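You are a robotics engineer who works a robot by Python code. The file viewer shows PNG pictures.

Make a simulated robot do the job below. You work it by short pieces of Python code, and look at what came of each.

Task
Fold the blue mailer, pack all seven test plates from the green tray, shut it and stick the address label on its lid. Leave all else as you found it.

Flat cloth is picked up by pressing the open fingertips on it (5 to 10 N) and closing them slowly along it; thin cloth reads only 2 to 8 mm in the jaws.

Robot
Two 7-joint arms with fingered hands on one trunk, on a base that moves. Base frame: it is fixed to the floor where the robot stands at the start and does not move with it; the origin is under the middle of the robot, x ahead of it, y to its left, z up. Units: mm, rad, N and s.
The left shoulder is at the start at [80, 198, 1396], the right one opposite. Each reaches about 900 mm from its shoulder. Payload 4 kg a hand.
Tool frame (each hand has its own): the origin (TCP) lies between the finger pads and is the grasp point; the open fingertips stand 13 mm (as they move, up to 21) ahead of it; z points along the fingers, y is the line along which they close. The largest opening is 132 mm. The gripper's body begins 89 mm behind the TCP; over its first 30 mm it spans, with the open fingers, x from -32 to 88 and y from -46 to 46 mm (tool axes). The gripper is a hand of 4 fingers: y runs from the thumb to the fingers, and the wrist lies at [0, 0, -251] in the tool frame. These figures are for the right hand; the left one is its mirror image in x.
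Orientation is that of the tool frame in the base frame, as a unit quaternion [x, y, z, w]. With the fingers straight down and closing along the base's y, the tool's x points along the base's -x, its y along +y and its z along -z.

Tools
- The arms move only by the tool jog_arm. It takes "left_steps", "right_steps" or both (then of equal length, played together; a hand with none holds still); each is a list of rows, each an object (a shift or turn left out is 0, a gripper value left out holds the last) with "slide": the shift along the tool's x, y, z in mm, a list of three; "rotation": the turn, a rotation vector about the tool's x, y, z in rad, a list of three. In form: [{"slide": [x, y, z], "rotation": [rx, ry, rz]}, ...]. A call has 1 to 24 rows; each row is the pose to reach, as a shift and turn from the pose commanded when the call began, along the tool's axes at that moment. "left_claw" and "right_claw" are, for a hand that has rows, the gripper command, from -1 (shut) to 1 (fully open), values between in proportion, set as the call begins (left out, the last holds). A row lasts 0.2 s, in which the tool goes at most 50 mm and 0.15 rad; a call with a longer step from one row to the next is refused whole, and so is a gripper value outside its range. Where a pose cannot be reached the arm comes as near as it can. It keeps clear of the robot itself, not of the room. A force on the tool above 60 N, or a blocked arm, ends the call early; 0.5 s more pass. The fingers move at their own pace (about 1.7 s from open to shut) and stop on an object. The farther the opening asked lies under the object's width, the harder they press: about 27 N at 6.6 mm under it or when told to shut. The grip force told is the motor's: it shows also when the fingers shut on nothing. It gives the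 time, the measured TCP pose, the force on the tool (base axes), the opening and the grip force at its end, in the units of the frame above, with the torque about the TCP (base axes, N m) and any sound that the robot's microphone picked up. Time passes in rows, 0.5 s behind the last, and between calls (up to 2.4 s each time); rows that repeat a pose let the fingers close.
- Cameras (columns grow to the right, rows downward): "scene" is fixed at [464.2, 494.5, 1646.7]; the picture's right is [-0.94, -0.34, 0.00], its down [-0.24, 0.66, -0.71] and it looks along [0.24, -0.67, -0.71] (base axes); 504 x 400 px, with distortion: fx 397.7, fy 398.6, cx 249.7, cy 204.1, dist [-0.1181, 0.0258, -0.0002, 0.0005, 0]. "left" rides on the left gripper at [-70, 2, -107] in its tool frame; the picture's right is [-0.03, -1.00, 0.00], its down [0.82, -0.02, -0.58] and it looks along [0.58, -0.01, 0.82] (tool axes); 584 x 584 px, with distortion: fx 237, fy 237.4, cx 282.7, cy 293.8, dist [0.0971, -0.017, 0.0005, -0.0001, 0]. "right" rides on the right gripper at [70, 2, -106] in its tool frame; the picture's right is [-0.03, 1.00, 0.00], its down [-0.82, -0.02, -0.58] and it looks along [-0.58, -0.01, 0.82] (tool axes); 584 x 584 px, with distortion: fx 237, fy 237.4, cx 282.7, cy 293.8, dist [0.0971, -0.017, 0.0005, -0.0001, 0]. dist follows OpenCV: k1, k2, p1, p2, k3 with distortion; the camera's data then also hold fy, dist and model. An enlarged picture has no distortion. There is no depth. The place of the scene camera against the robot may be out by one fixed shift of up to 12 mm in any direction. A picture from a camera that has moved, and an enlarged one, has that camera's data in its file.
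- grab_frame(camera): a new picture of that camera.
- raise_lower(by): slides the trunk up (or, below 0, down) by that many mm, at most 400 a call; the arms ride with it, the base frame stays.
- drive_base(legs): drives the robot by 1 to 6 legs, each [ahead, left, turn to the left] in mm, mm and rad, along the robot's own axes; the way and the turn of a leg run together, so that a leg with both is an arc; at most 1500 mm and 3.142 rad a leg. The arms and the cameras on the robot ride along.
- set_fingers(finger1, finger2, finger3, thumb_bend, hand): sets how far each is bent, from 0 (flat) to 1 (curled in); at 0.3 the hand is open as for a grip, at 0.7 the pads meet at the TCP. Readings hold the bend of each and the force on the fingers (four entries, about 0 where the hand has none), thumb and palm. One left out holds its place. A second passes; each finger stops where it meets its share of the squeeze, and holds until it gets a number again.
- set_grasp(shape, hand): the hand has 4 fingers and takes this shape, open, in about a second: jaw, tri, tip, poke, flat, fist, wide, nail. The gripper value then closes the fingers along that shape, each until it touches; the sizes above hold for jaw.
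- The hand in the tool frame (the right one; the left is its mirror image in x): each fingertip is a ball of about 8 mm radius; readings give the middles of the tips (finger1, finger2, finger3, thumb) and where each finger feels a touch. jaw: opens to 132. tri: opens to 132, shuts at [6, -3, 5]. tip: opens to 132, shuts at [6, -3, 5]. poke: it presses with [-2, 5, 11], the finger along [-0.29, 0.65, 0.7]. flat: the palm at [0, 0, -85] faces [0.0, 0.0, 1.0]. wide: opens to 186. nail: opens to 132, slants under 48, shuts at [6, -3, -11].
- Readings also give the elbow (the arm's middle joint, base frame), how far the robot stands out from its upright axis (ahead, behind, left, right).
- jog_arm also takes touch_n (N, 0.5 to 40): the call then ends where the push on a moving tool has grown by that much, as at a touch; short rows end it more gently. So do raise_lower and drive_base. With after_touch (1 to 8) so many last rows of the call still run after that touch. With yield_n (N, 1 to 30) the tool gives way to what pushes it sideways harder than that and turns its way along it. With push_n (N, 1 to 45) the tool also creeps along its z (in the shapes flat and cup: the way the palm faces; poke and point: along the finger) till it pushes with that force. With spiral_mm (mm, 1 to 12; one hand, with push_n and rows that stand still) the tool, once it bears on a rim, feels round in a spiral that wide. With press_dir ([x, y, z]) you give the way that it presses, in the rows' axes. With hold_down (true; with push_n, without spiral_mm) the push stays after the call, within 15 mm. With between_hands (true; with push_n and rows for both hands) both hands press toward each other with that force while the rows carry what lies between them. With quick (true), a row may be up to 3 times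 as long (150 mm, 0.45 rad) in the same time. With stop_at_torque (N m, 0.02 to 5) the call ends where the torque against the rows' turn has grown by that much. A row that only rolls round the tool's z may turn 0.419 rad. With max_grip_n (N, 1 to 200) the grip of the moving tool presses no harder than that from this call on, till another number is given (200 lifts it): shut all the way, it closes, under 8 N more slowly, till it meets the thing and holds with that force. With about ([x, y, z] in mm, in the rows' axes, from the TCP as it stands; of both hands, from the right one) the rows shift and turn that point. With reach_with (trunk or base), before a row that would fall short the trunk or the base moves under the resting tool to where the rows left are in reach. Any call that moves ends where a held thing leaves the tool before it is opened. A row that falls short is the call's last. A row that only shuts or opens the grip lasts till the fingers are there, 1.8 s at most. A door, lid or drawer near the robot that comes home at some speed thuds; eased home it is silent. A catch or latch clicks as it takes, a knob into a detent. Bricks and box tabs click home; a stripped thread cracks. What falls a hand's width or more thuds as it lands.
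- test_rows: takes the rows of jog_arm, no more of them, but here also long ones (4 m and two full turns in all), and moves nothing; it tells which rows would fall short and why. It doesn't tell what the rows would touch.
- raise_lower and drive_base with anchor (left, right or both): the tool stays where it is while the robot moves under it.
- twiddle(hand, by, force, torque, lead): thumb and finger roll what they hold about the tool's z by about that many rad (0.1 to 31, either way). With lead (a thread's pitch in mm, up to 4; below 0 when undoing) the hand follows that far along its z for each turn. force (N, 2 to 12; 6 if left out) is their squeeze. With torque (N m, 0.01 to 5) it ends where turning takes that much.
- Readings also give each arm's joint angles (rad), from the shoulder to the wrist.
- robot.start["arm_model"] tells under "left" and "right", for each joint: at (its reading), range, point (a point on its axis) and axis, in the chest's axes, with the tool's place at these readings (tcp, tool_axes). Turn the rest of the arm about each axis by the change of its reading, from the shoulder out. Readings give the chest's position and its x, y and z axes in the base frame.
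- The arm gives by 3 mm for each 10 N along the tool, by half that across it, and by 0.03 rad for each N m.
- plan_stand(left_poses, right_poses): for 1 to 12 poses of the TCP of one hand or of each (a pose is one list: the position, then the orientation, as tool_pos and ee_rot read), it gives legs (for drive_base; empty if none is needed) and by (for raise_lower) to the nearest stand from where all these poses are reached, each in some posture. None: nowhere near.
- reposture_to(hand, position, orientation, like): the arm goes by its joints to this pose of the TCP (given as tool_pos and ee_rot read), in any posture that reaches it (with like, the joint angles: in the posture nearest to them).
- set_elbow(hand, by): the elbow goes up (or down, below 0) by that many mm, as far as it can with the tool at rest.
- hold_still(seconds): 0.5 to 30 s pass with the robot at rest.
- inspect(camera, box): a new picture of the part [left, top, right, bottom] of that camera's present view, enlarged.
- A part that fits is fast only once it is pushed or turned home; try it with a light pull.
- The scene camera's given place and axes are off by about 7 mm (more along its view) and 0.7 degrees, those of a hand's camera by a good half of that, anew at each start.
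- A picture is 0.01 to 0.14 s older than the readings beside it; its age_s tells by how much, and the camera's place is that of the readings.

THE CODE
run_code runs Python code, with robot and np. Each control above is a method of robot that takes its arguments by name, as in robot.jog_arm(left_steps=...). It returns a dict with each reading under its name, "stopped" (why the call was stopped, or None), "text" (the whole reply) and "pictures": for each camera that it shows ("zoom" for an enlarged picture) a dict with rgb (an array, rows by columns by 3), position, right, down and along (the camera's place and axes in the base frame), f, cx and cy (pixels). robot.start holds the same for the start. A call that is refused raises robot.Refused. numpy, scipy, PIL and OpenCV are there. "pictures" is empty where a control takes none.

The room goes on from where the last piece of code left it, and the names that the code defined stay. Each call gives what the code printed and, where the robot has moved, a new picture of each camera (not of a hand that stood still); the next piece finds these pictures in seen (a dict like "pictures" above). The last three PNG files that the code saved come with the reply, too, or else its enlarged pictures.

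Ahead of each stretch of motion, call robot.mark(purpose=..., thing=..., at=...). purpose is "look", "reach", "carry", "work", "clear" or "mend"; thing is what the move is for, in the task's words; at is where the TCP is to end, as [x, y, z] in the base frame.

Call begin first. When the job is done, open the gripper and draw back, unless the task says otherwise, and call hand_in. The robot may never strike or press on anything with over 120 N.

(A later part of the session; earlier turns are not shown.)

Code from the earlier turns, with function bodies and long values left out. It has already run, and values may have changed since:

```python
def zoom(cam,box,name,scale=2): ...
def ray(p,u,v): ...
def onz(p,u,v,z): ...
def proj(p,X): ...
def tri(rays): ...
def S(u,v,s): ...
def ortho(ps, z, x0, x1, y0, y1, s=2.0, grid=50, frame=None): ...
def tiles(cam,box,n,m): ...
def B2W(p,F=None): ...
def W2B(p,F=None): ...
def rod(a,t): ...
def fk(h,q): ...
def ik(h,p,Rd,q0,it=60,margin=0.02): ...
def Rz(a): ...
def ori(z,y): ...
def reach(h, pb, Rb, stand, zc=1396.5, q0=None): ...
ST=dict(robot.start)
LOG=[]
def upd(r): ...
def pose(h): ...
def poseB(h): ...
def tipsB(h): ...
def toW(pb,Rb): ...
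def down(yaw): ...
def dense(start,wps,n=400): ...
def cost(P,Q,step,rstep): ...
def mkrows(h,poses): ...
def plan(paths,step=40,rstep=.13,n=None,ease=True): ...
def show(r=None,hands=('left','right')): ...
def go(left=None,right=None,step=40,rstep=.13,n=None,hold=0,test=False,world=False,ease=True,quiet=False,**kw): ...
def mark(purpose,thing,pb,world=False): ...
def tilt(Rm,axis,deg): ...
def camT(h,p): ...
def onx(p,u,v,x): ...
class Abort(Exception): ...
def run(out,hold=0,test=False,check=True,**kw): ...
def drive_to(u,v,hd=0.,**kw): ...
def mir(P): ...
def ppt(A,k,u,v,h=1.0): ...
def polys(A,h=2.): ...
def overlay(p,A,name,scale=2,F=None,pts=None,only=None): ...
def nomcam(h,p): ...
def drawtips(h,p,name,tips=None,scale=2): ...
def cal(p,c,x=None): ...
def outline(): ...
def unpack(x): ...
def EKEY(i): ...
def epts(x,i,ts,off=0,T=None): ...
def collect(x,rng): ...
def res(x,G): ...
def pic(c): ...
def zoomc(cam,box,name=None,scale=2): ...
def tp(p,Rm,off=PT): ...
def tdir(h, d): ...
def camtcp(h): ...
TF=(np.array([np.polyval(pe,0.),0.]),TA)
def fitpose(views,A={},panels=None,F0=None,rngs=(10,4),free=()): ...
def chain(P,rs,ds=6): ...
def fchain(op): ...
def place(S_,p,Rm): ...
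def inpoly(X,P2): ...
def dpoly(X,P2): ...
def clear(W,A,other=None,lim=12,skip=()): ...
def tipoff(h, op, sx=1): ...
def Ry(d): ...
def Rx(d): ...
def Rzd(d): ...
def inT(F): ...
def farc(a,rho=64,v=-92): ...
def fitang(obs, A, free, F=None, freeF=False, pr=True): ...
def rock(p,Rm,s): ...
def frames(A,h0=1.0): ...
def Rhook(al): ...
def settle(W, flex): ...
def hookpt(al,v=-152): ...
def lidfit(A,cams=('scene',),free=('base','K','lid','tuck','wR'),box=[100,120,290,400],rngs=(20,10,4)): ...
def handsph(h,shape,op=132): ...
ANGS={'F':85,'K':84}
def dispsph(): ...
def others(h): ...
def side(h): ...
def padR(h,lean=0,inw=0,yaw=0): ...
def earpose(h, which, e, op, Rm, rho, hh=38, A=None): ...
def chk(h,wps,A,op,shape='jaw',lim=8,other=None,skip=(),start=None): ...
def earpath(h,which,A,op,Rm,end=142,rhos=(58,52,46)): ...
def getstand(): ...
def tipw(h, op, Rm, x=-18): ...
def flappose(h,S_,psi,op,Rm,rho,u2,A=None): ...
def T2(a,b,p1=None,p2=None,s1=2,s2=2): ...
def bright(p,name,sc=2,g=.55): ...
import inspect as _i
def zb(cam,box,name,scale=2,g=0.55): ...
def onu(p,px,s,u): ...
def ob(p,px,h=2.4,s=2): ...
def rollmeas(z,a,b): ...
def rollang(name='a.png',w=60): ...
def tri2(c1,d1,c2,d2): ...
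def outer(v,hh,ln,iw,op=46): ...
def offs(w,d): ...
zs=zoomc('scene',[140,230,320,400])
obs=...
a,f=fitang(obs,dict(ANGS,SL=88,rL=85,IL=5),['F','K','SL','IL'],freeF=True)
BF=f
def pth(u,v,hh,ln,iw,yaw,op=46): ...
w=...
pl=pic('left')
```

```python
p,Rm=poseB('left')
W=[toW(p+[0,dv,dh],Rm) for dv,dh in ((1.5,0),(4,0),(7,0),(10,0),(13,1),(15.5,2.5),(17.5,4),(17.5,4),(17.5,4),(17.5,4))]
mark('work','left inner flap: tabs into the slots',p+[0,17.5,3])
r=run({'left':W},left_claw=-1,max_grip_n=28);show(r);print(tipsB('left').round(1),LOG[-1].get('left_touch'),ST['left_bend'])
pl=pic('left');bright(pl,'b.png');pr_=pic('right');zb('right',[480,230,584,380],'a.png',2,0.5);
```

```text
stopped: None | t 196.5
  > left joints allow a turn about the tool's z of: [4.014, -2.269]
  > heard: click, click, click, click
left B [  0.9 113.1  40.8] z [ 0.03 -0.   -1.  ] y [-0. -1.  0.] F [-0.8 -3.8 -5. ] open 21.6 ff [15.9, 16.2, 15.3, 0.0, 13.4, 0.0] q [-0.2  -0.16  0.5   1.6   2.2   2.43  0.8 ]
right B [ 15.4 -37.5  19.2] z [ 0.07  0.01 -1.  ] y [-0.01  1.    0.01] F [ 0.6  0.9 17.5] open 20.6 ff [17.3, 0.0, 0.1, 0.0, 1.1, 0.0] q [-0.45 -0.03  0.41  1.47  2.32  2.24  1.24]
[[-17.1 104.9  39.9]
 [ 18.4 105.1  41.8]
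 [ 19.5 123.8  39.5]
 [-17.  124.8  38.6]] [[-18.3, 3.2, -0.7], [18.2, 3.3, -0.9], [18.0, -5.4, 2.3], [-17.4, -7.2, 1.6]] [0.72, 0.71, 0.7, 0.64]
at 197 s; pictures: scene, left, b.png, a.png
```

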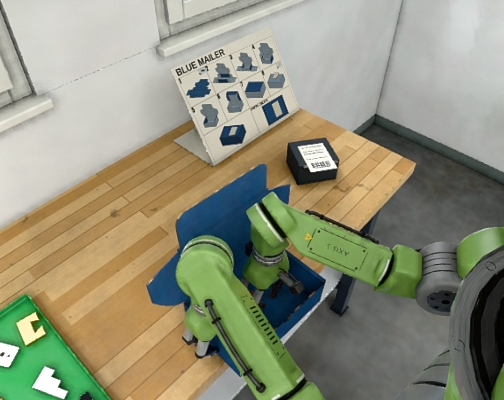

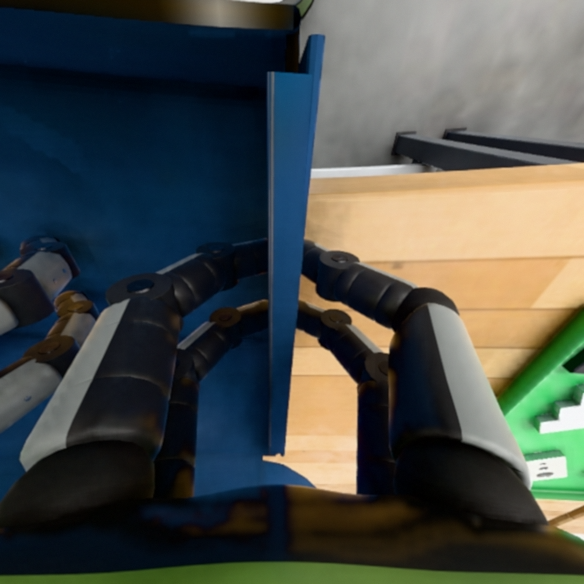

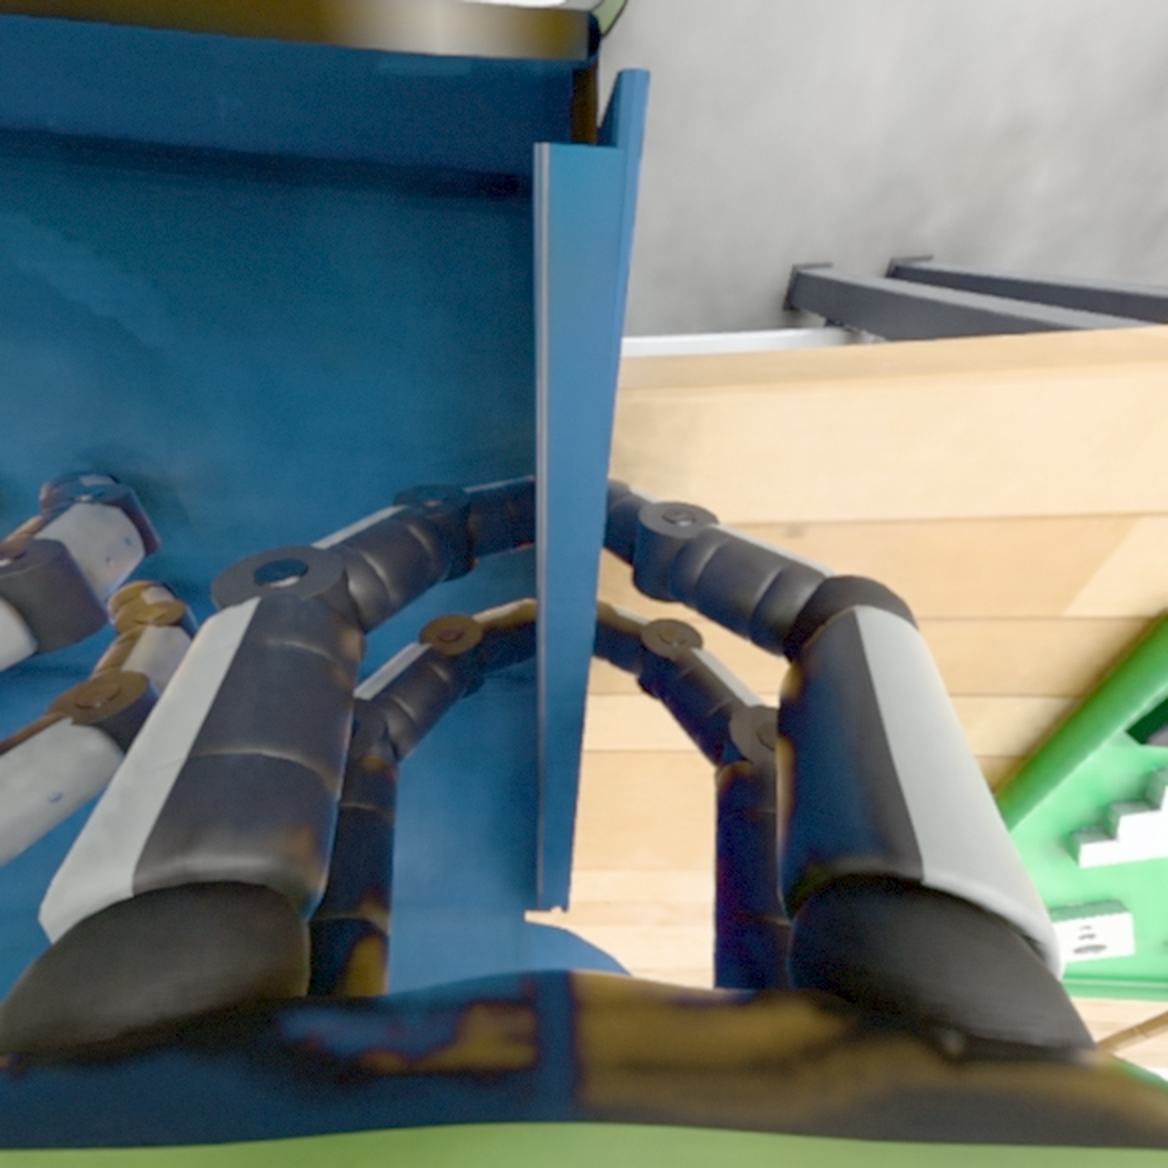

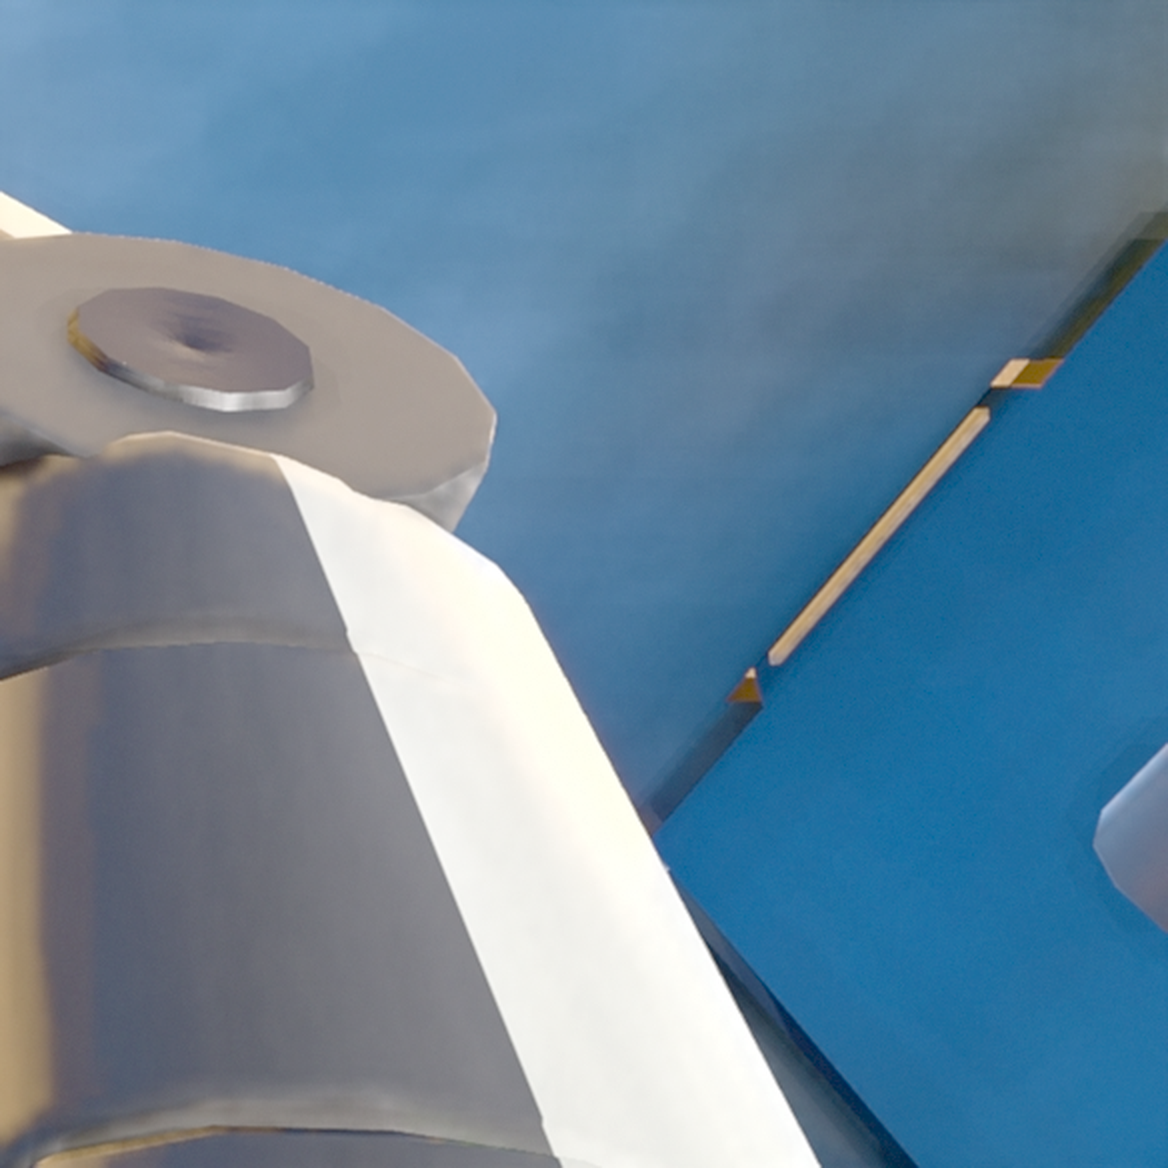

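```python
z=zb('right',[480,230,584,380],'a.png',2,0.5)
for n,px in dict(slot_front_in=(1012,360),hid=(1062,358),tab_front=(990,388),junc=(1044,388),cap_f=(985,412),cap_r=(775,662),slot_rear_in=(727,700),hid_r=(762,705),corner=(657,838)).items(): print(n,ob(z,px).round(1))
print(W2B(z['position']).round(1))
zr=zb('right',[0,10,130,200],'b.png',2,0.45)
zl=zb('left',[255,20,335,100],'c.png',1.6,0.5)
```

```text
slot_front_in [ 31.2 113.8   2.4]
hid [ 31.1 117.2   2.4]
tab_front [ 33.7 113.9   2.4]
junc [ 33.7 117.8   2.4]
cap_f [ 35.8 115.    2.4]
cap_r [ 60.9 115.    2.4]
slot_rear_in [ 65.2 113.6   2.4]
hid_r [ 65.8 116.9   2.4]
corner [ 82.2 117.6   2.4]
[-50.2 -36.8 114.3]
at 197 s; pictures: a.png, b.png, c.png
```

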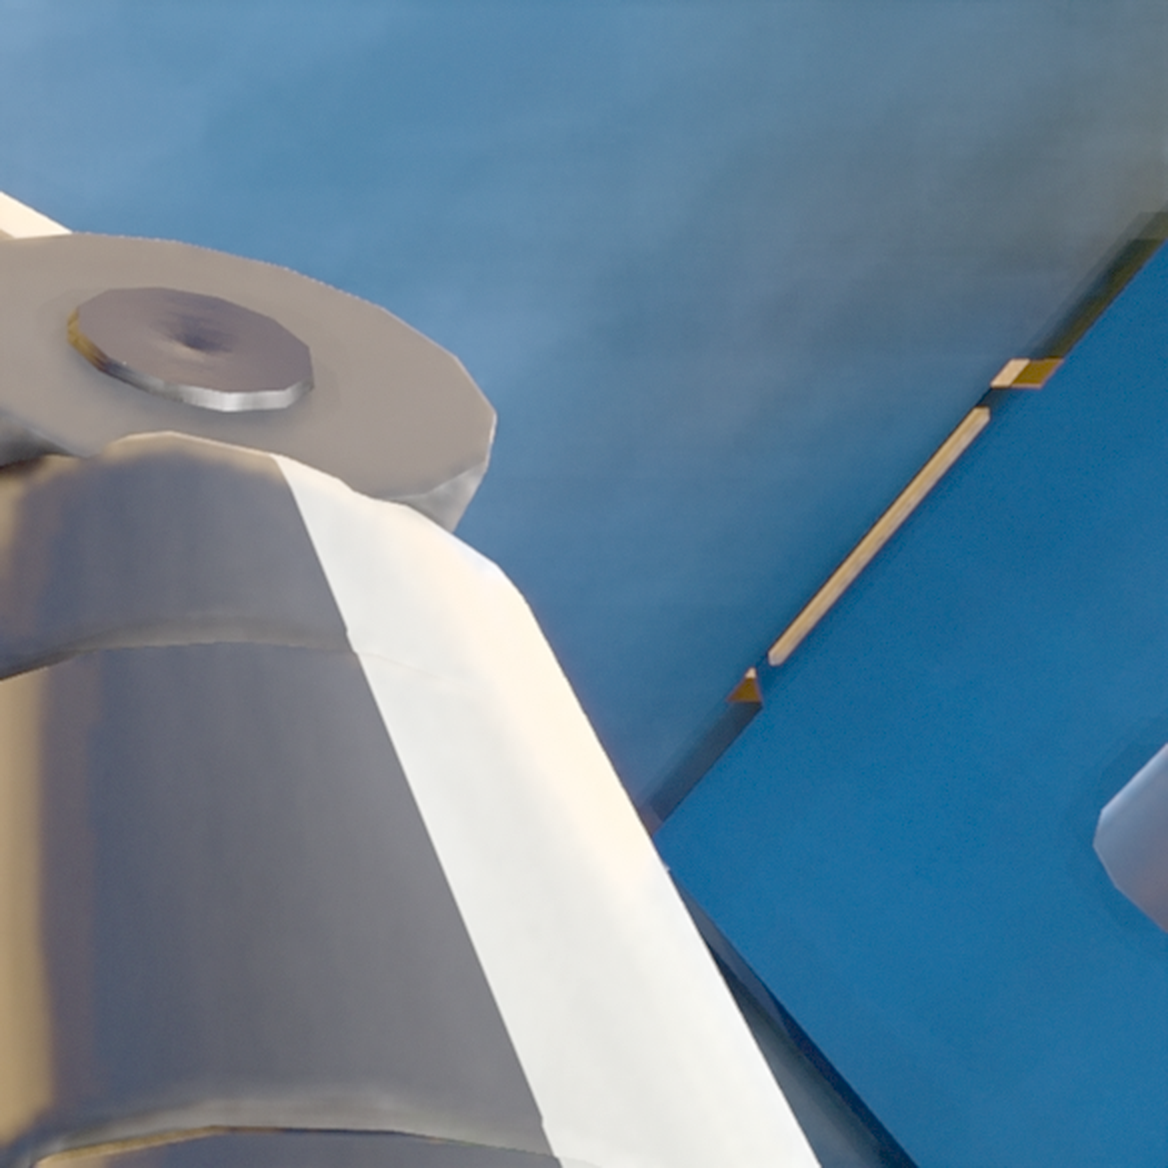

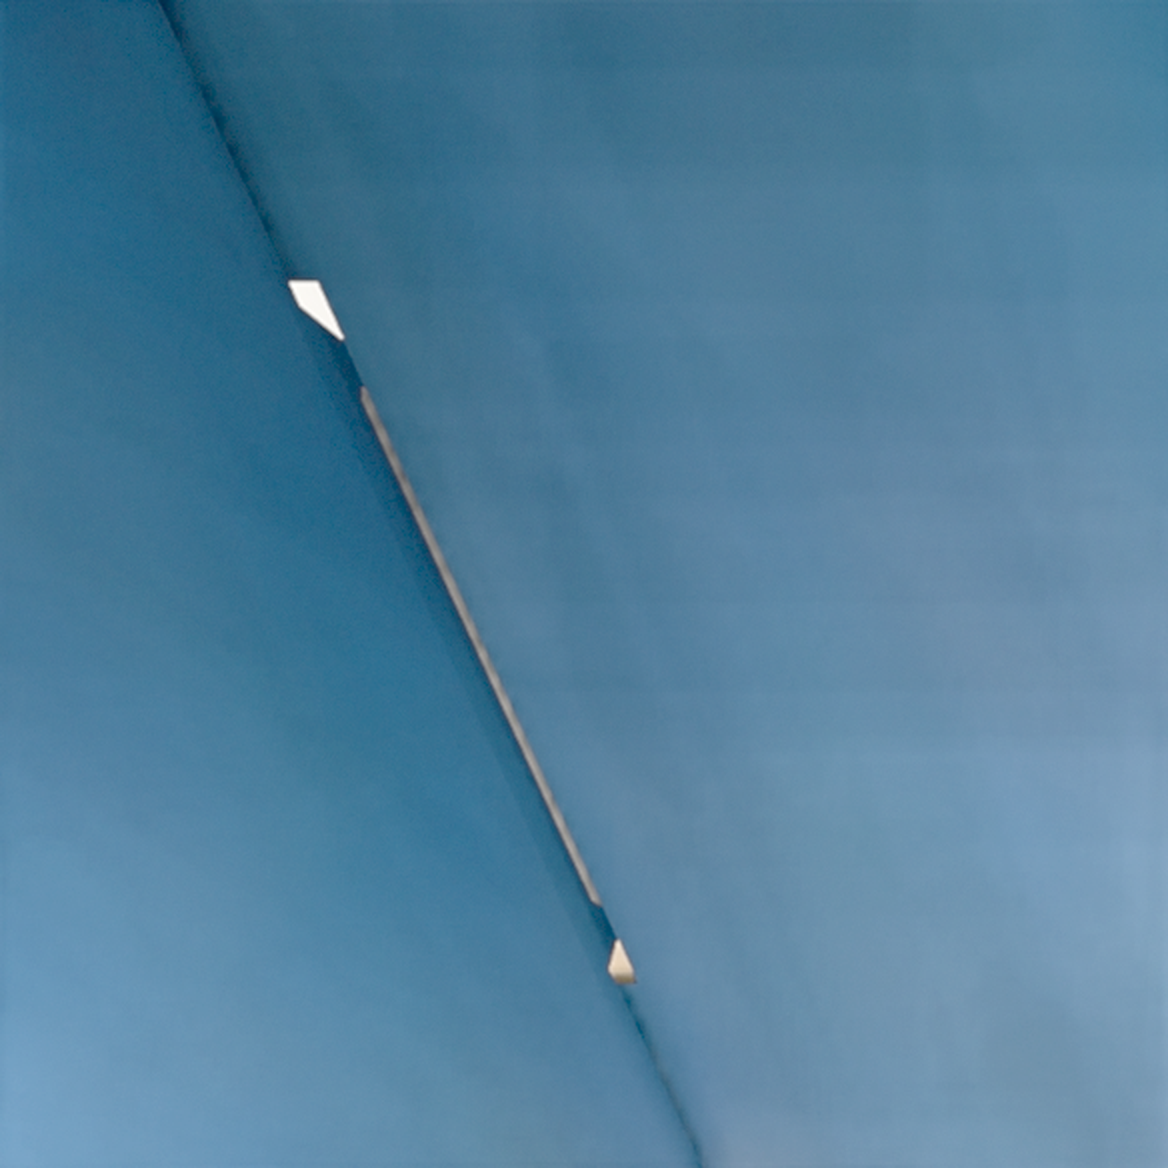

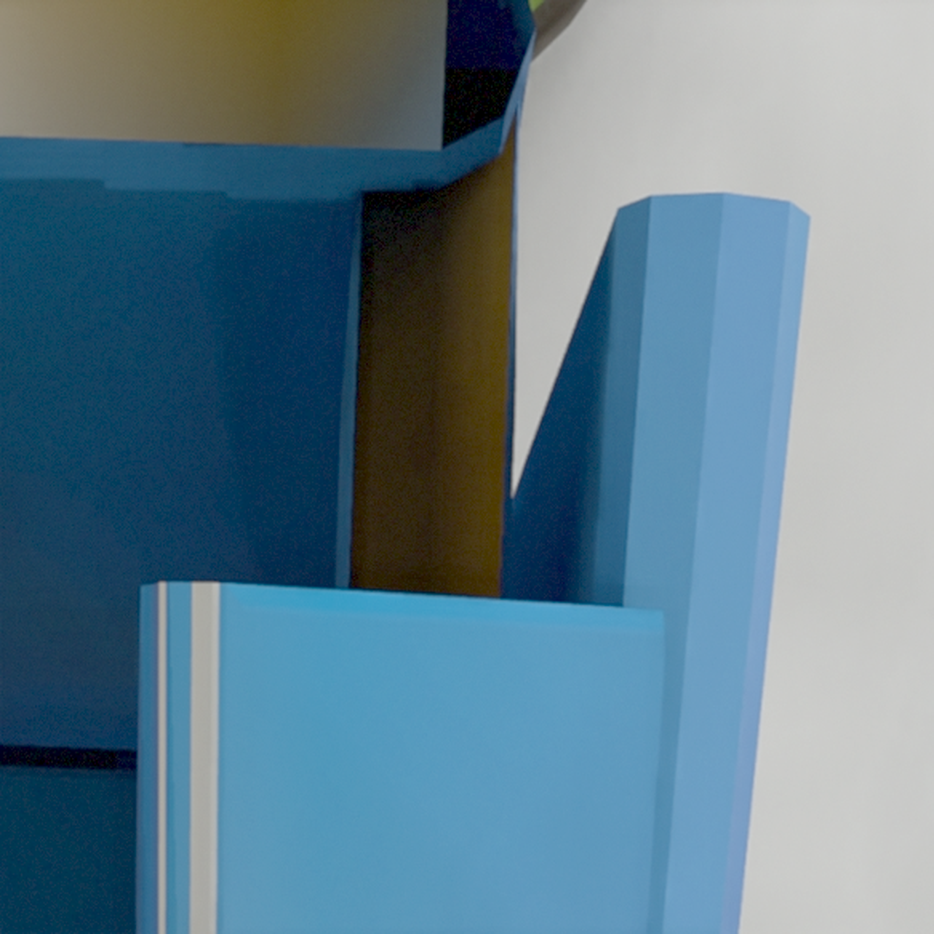

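```python
p,Rm=poseB('left')
mark('work','left inner flap: seat the tabs',p+[0,0,-4])
r=run({'left':[toW(p+[0,-0.6*i/5,-d],Rm) for i,d in enumerate((3,7,11,15,18,18))]},touch_n=32);show(r);print(tipsB('left').round(1))
zb('right',[480,230,584,380],'a.png',2,0.5);zl=zb('left',[245,20,335,110],'c.png',1.6,0.5)
```

```text
stopped: None | t 198.2
  > left joints allow a turn about the tool's z of: [4.014, -2.094]
left B [  1.5 113.2  35.2] z [ 0.04 -0.   -1.  ] y [-0. -1.  0.] F [-4.3 -0.  18.6] open 23.8 ff [19.5, 19.4, 20.1, 0.1, 18.8, 0.1] q [-0.2  -0.15  0.47  1.6   2.24  2.38  0.84]
right B [ 15.2 -37.5  18.8] z [ 0.07  0.01 -1.  ] y [-0.01  1.    0.01] F [ 3.2  0.5 20.1] open 18.9 ff [14.6, 0.0, 0.0, 0.0, 6.2, 0.1] q [-0.45 -0.03  0.41  1.47  2.32  2.22  1.24]
[[-16.3 106.3  35.4]
 [ 19.3 106.4  36.8]
 [ 19.4 124.5  34.8]
 [-17.  124.9  33.4]]
at 198 s; pictures: scene, left, a.png, c.png
```

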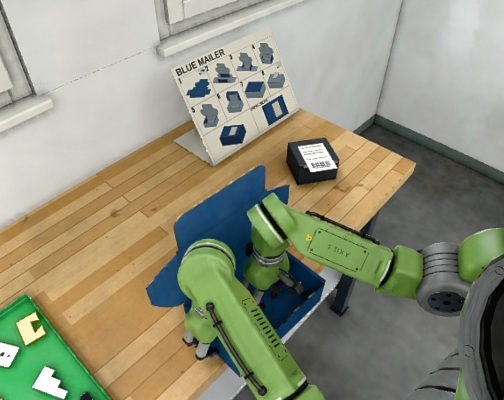

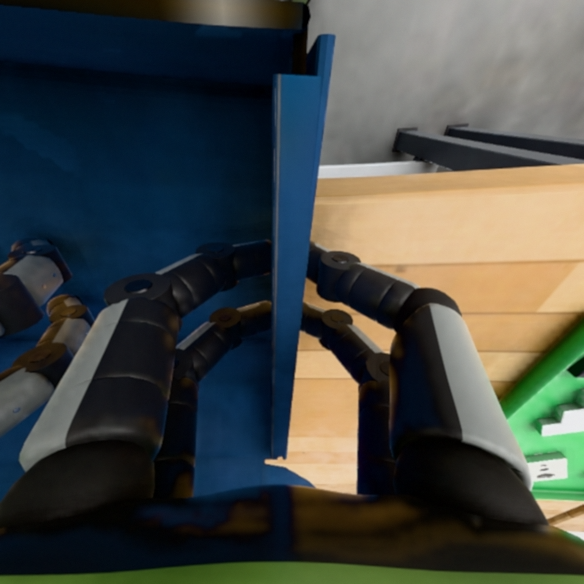

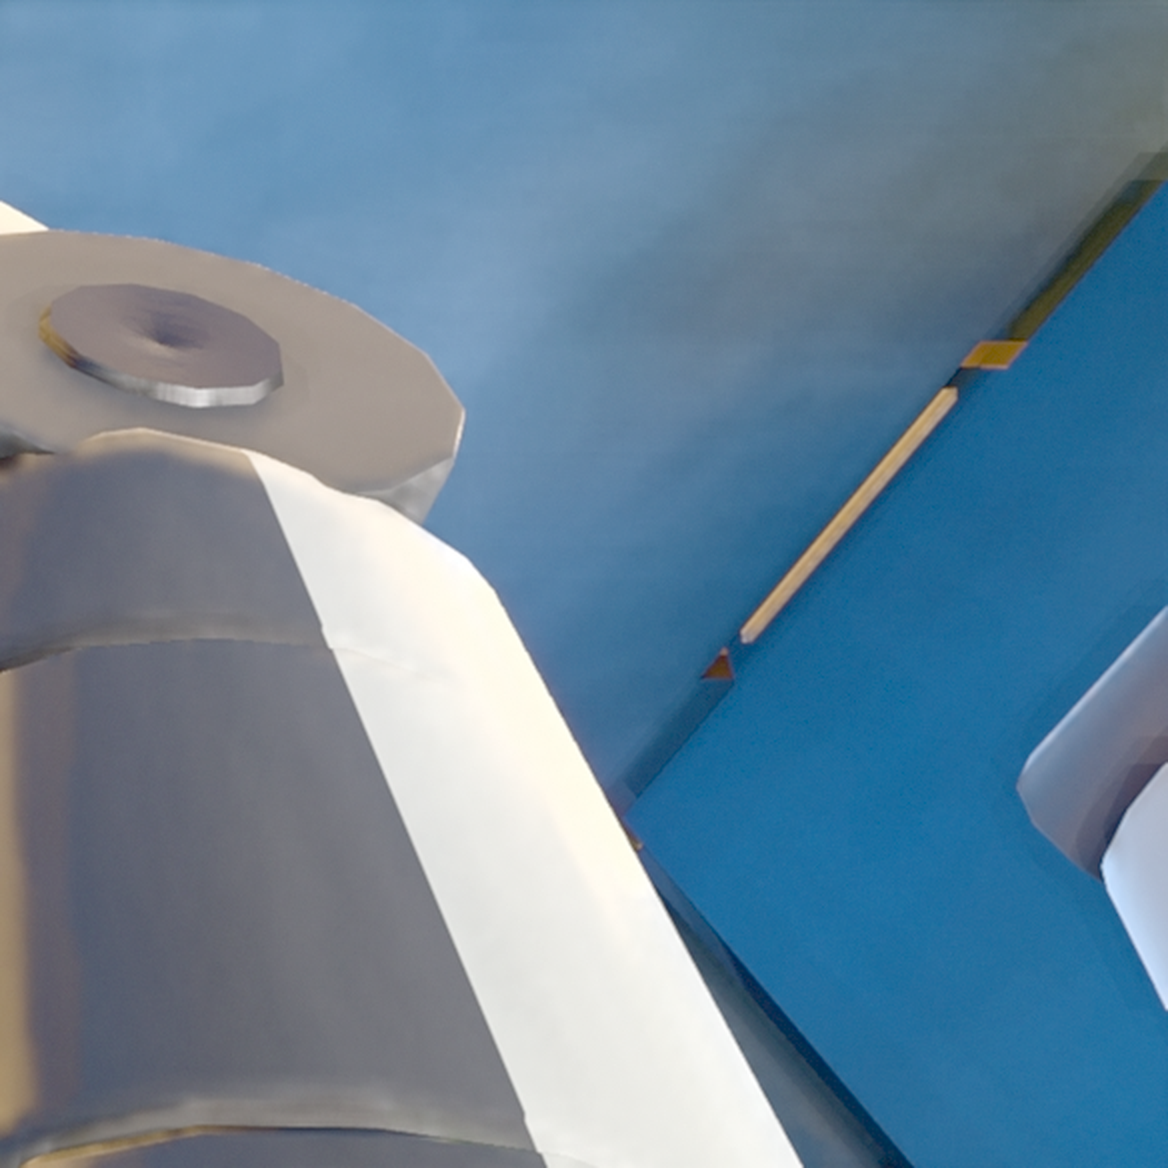

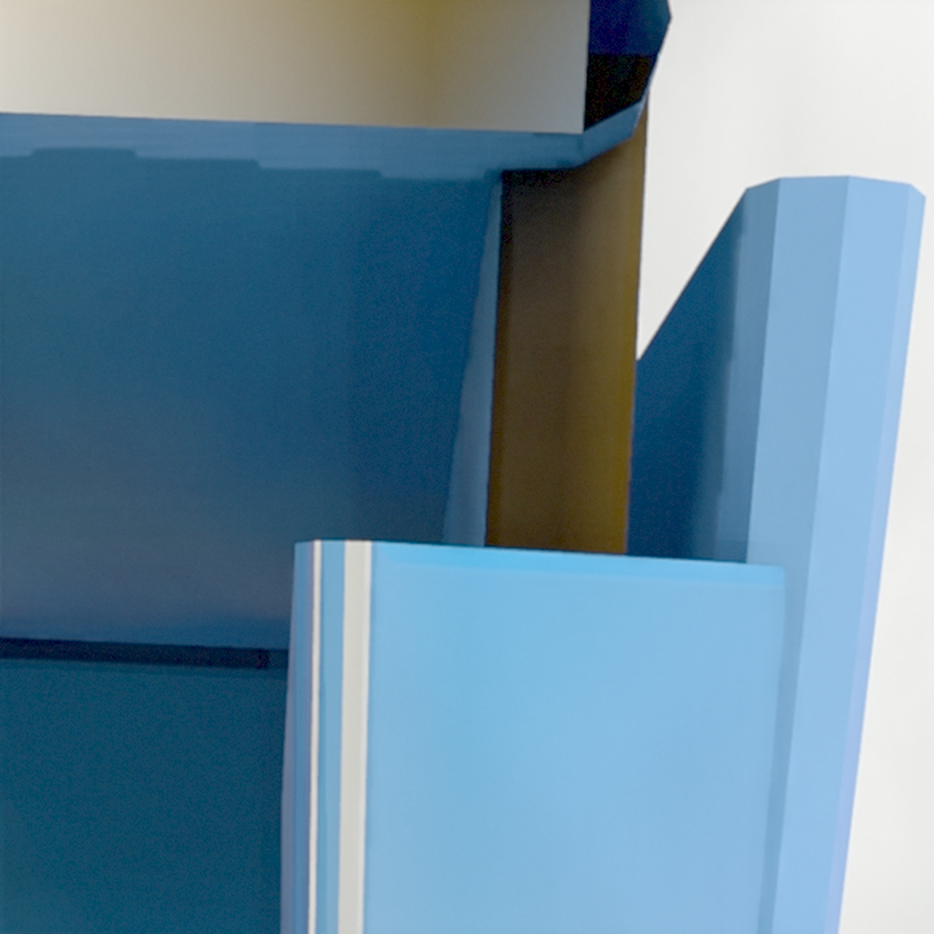

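```python
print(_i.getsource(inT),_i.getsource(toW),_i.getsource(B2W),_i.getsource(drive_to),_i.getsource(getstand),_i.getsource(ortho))
def TFpose(u,v,deg=0): return (B2W(np.array([u,v,0.]),TF)[:2],TF[1]+np.radians(deg))
def toWT(p,Rm): return (B2W(np.array(p,float),TF),Rz(TF[1])@Rm)
BF2=TFpose(150,180,0)
pL_,RL=poseB('left');pR_,RR=poseB('right')
def lerpF(t): return (BF[0]+(BF2[0]-BF[0])*t,BF[1]+(BF2[1]-BF[1])*t)
ts=[0,0,0,0.02,0.1,0.25,0.43,0.61,0.78,0.92,1]
dh=[3,6.5,8.5]+[8.5]*8
WL=[(B2W(pL_+[0,0,d],lerpF(t)),Rz(lerpF(t)[1])@RL) for t,d in zip(ts,dh)]
wr=[toW(pR_+[-2,0,45],RR),toW(pR_+[-8,0,125],padR('right',6)),toWT((-5,20,190),padR('right',12)),toWT((-45,-100,230),padR('right',20)),toWT((-60,-200,240),padR('right',22))]
WR=plan({'right':wr},step=46,n=11)['right'];print(len(WR),[W2B(p).round() for p,_ in WR[:5]])
run({'left':WL,'right':WR},test=True)
```

```text
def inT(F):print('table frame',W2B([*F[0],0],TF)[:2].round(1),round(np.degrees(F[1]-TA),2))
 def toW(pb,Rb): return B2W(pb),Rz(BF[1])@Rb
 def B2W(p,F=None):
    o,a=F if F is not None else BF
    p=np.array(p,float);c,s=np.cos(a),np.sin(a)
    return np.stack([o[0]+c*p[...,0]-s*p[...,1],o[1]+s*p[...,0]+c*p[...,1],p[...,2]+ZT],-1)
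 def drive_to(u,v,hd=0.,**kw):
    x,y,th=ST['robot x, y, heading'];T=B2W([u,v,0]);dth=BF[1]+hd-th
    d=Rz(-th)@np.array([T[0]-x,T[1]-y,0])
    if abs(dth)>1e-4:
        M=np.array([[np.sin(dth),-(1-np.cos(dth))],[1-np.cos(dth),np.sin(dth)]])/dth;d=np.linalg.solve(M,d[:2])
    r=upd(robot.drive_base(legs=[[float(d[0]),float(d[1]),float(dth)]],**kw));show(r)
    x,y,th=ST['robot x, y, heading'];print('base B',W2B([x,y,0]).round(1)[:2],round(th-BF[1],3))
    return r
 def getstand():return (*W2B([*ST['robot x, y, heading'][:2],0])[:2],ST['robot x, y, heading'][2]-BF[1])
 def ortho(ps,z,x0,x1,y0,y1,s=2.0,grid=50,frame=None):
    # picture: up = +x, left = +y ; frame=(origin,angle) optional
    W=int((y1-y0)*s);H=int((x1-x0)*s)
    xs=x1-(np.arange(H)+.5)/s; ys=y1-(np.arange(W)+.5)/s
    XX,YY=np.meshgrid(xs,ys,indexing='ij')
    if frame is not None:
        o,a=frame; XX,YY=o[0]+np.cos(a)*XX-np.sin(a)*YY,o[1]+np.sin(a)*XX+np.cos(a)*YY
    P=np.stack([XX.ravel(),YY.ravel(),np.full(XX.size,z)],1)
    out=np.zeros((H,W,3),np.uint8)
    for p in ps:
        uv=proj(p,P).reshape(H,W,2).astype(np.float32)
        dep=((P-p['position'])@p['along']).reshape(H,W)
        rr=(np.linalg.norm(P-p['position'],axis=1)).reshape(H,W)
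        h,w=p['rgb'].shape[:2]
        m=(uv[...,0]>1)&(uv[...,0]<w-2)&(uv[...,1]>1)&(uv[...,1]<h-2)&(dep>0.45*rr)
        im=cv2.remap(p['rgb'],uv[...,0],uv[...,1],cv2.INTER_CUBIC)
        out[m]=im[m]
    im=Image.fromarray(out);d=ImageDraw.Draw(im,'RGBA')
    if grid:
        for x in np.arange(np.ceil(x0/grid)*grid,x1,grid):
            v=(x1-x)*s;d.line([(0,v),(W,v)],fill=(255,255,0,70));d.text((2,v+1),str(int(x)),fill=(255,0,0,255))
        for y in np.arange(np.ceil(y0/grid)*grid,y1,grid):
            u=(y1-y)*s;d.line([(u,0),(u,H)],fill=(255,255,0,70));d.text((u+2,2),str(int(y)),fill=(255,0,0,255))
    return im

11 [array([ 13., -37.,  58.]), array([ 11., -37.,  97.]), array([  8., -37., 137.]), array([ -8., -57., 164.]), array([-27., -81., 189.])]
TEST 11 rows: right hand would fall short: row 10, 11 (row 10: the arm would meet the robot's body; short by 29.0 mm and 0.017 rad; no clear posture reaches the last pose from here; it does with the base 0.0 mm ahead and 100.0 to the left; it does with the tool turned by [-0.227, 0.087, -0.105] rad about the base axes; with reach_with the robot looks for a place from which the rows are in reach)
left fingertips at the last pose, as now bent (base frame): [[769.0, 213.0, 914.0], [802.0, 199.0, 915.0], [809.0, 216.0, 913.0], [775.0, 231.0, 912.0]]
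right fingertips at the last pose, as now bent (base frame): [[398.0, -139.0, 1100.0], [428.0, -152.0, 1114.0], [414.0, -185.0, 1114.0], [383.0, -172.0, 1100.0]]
at 198 s; pictures: scene
```

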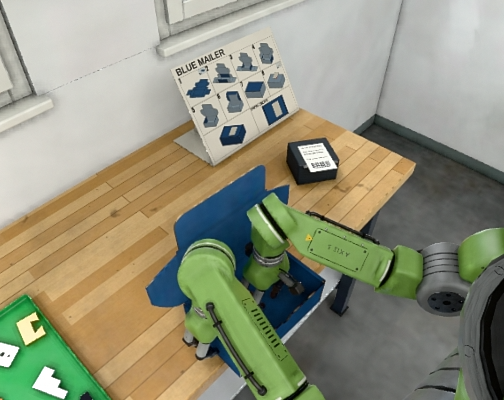

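```python
wr=[toW(pR_+[-2,0,45],RR),toW(pR_+[-6,0,130],padR('right',6)),toWT((10,15,190),padR('right',14)),toWT((0,-90,215),padR('right',24)),toWT((-5,-190,220),padR('right',28))]
WR=plan({'right':wr},step=46,n=11)['right']
if run({'left':WL,'right':WR},test=True):
    mark('carry','blue mailer: back onto the bench',WL[-1][0]-[0,0,8.5],world=True)
    r=run({'left':WL,'right':WR});BF=BF2;show(r)
    zs=zoomc('scene',[60,130,320,370]);overlay(zs,dict(ANGS,SL=90,rL=80,IL=100),'a.png',2.4)
    pl=pic('left');bright(pl,'b.png')
```

```text
TEST 11 rows: every row is in reach
stopped: None | t 201.5
  > left joints allow a turn about the tool's z of: [3.84, -2.269]
  > right joints allow a turn about the tool's z of: [2.967, -0.524]
left B [  2.1 114.7  34.7] z [ 0.03  0.01 -1.  ] y [ 0.   -1.   -0.01] F [ 0.4 -2.5  4.1] open 23.8 ff [16.9, 19.4, 18.0, 0.0, 16.7, 0.0] q [0.02 0.28 0.26 1.26 2.35 2.21 0.78]
right B [-152.6 -368.4  211.8] z [ 0.46 -0.01 -0.89] y [-0.    1.   -0.01] F [-1.3  0.2  0. ] open 19.0 ff [0.0, 0.0, 0.0, 0.0, 0.0, 0.1] q [ 0.35 -0.62  0.9   2.06  2.41  2.39  0.39]
at 201 s; pictures: scene, right, left, a.png, b.png
```

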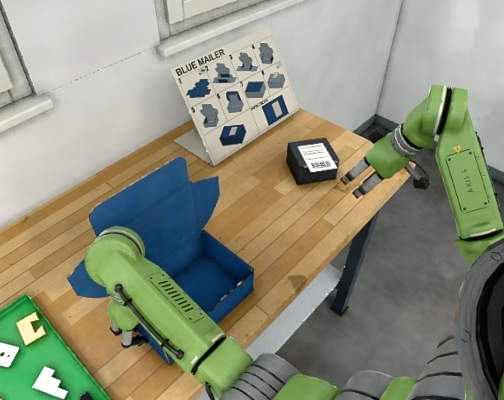

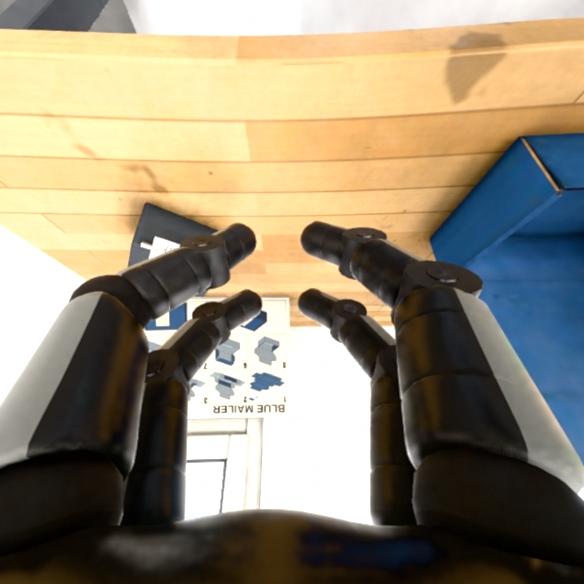

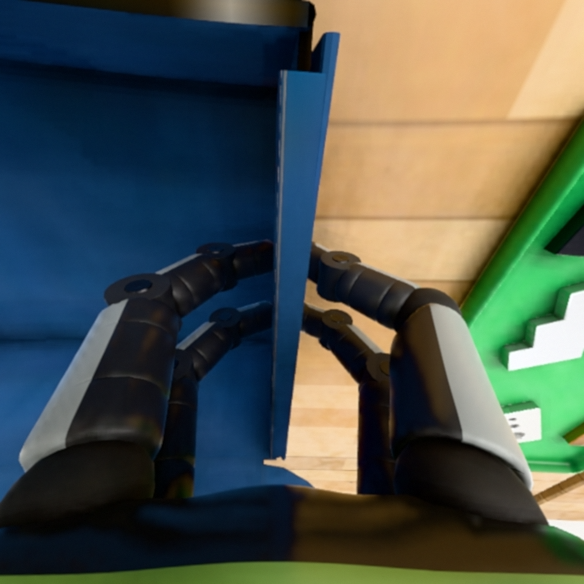

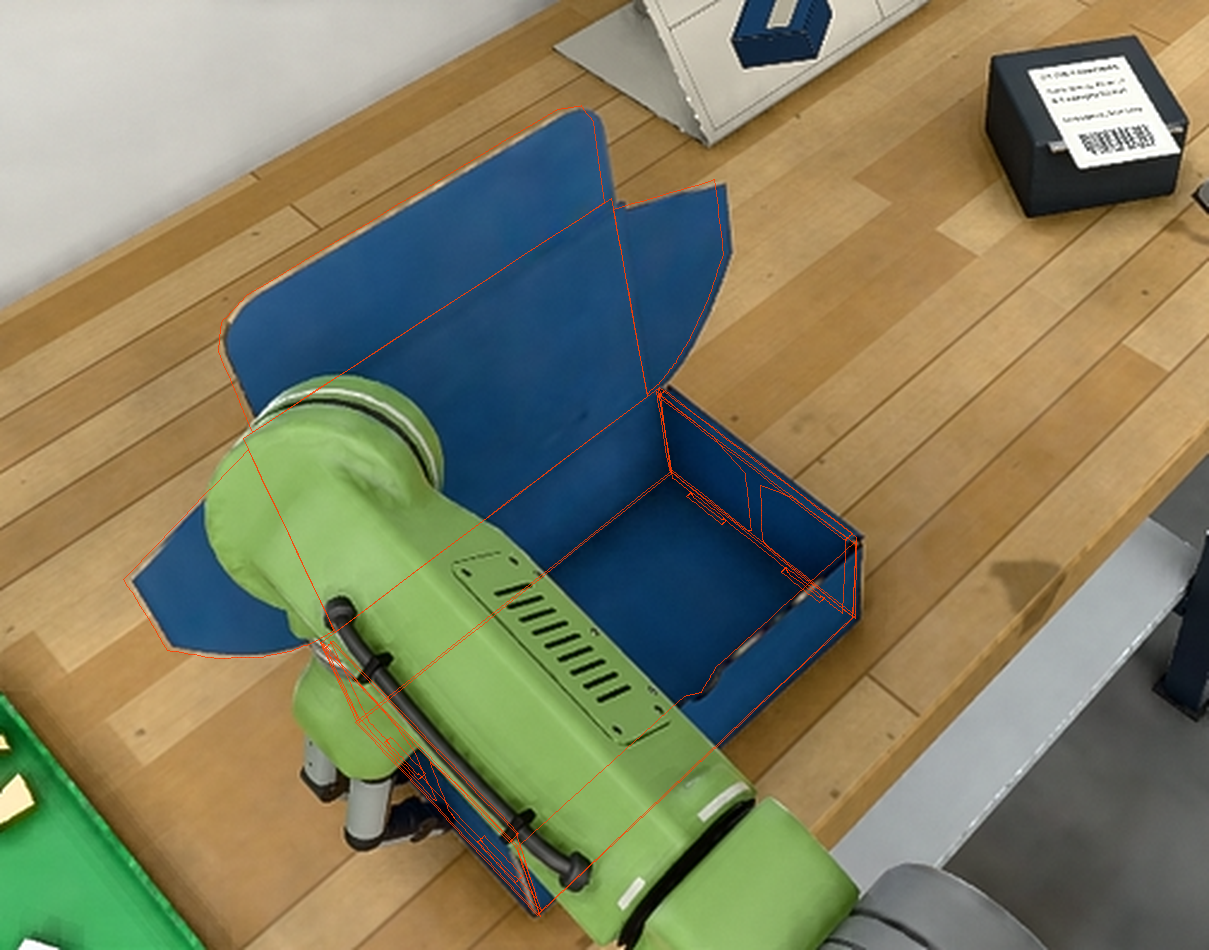

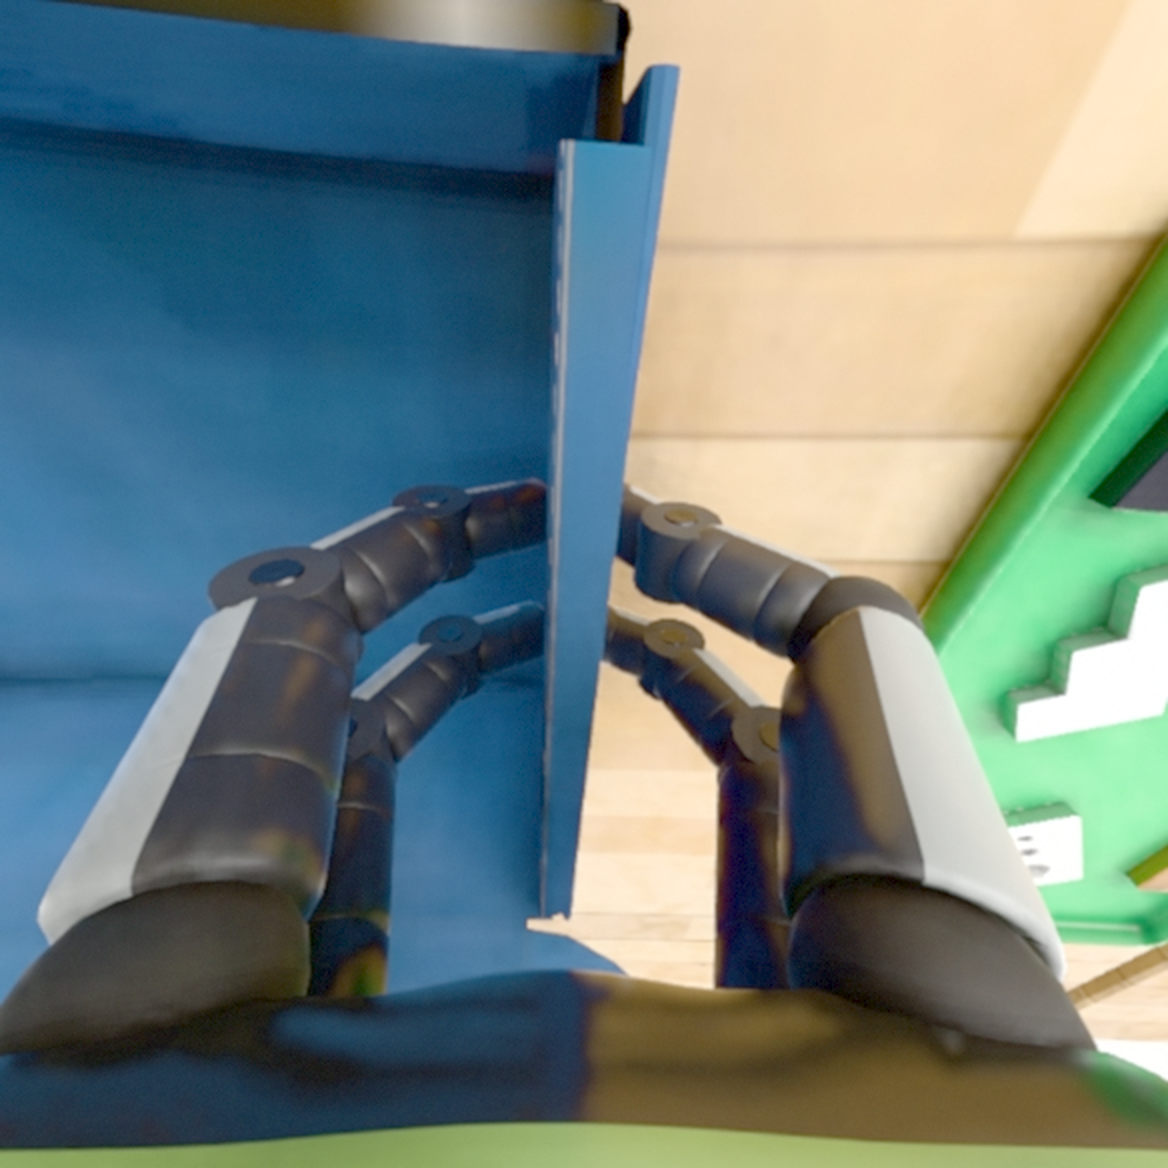

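```python
ANGS.update(SL=90,rL=80,IL=100,SR=90,rR=91,IR=89)
p,Rm=poseB('left');R2=padR('left',2)
mark('clear','left wall of the blue mailer',(2,118,106))
W=[toW(p+[0,0.3,d],Rm) for d in (0.5,2,12,35,58,72)]+[toW((2,118.5,109),R2)]
r=run({'left':W},left_claw=2*40/186-1,max_grip_n=200);show(r,('left',))
pl=pic('left');bright(pl,'b.png')
zs=zoomc('scene',[60,130,320,400]);f,a=fitpose([zs],ANGS,panels=('tuck','lid','wL','wR','F','SL','SR'),free=('lid','wL','wR','tuck','F'),rngs=(8,4));inT(f);overlay(zs,a,'a.png',2.4,F=f);overlay(pl,a,'c.png',2,F=f)
```

```text
stopped: None | t 205.6
  > left joints allow a turn about the tool's z of: [3.84, -2.618]
left B [  0.6 117.3 107.9] z [ 0.04 -0.   -1.  ] y [-0. -1.  0.] F [-0.2 -0.2 -1.3] open 41.3 ff [0.0, 0.1, 0.0, 0.1, 0.1, 0.0] q [0.03 0.23 0.47 1.29 2.12 2.55 0.53]
fit 6 edges rms 0.37 shift [ 7.5 -3.4] turn deg -1.15 {'lid': np.float64(2.5), 'wL': np.float64(6.9), 'wR': np.float64(2.1), 'tuck': np.float64(2.7), 'F': np.float64(88.4)}
table frame [158.2 179.8] -1.15
at 206 s; pictures: scene, left, b.png, a.png, c.png
```

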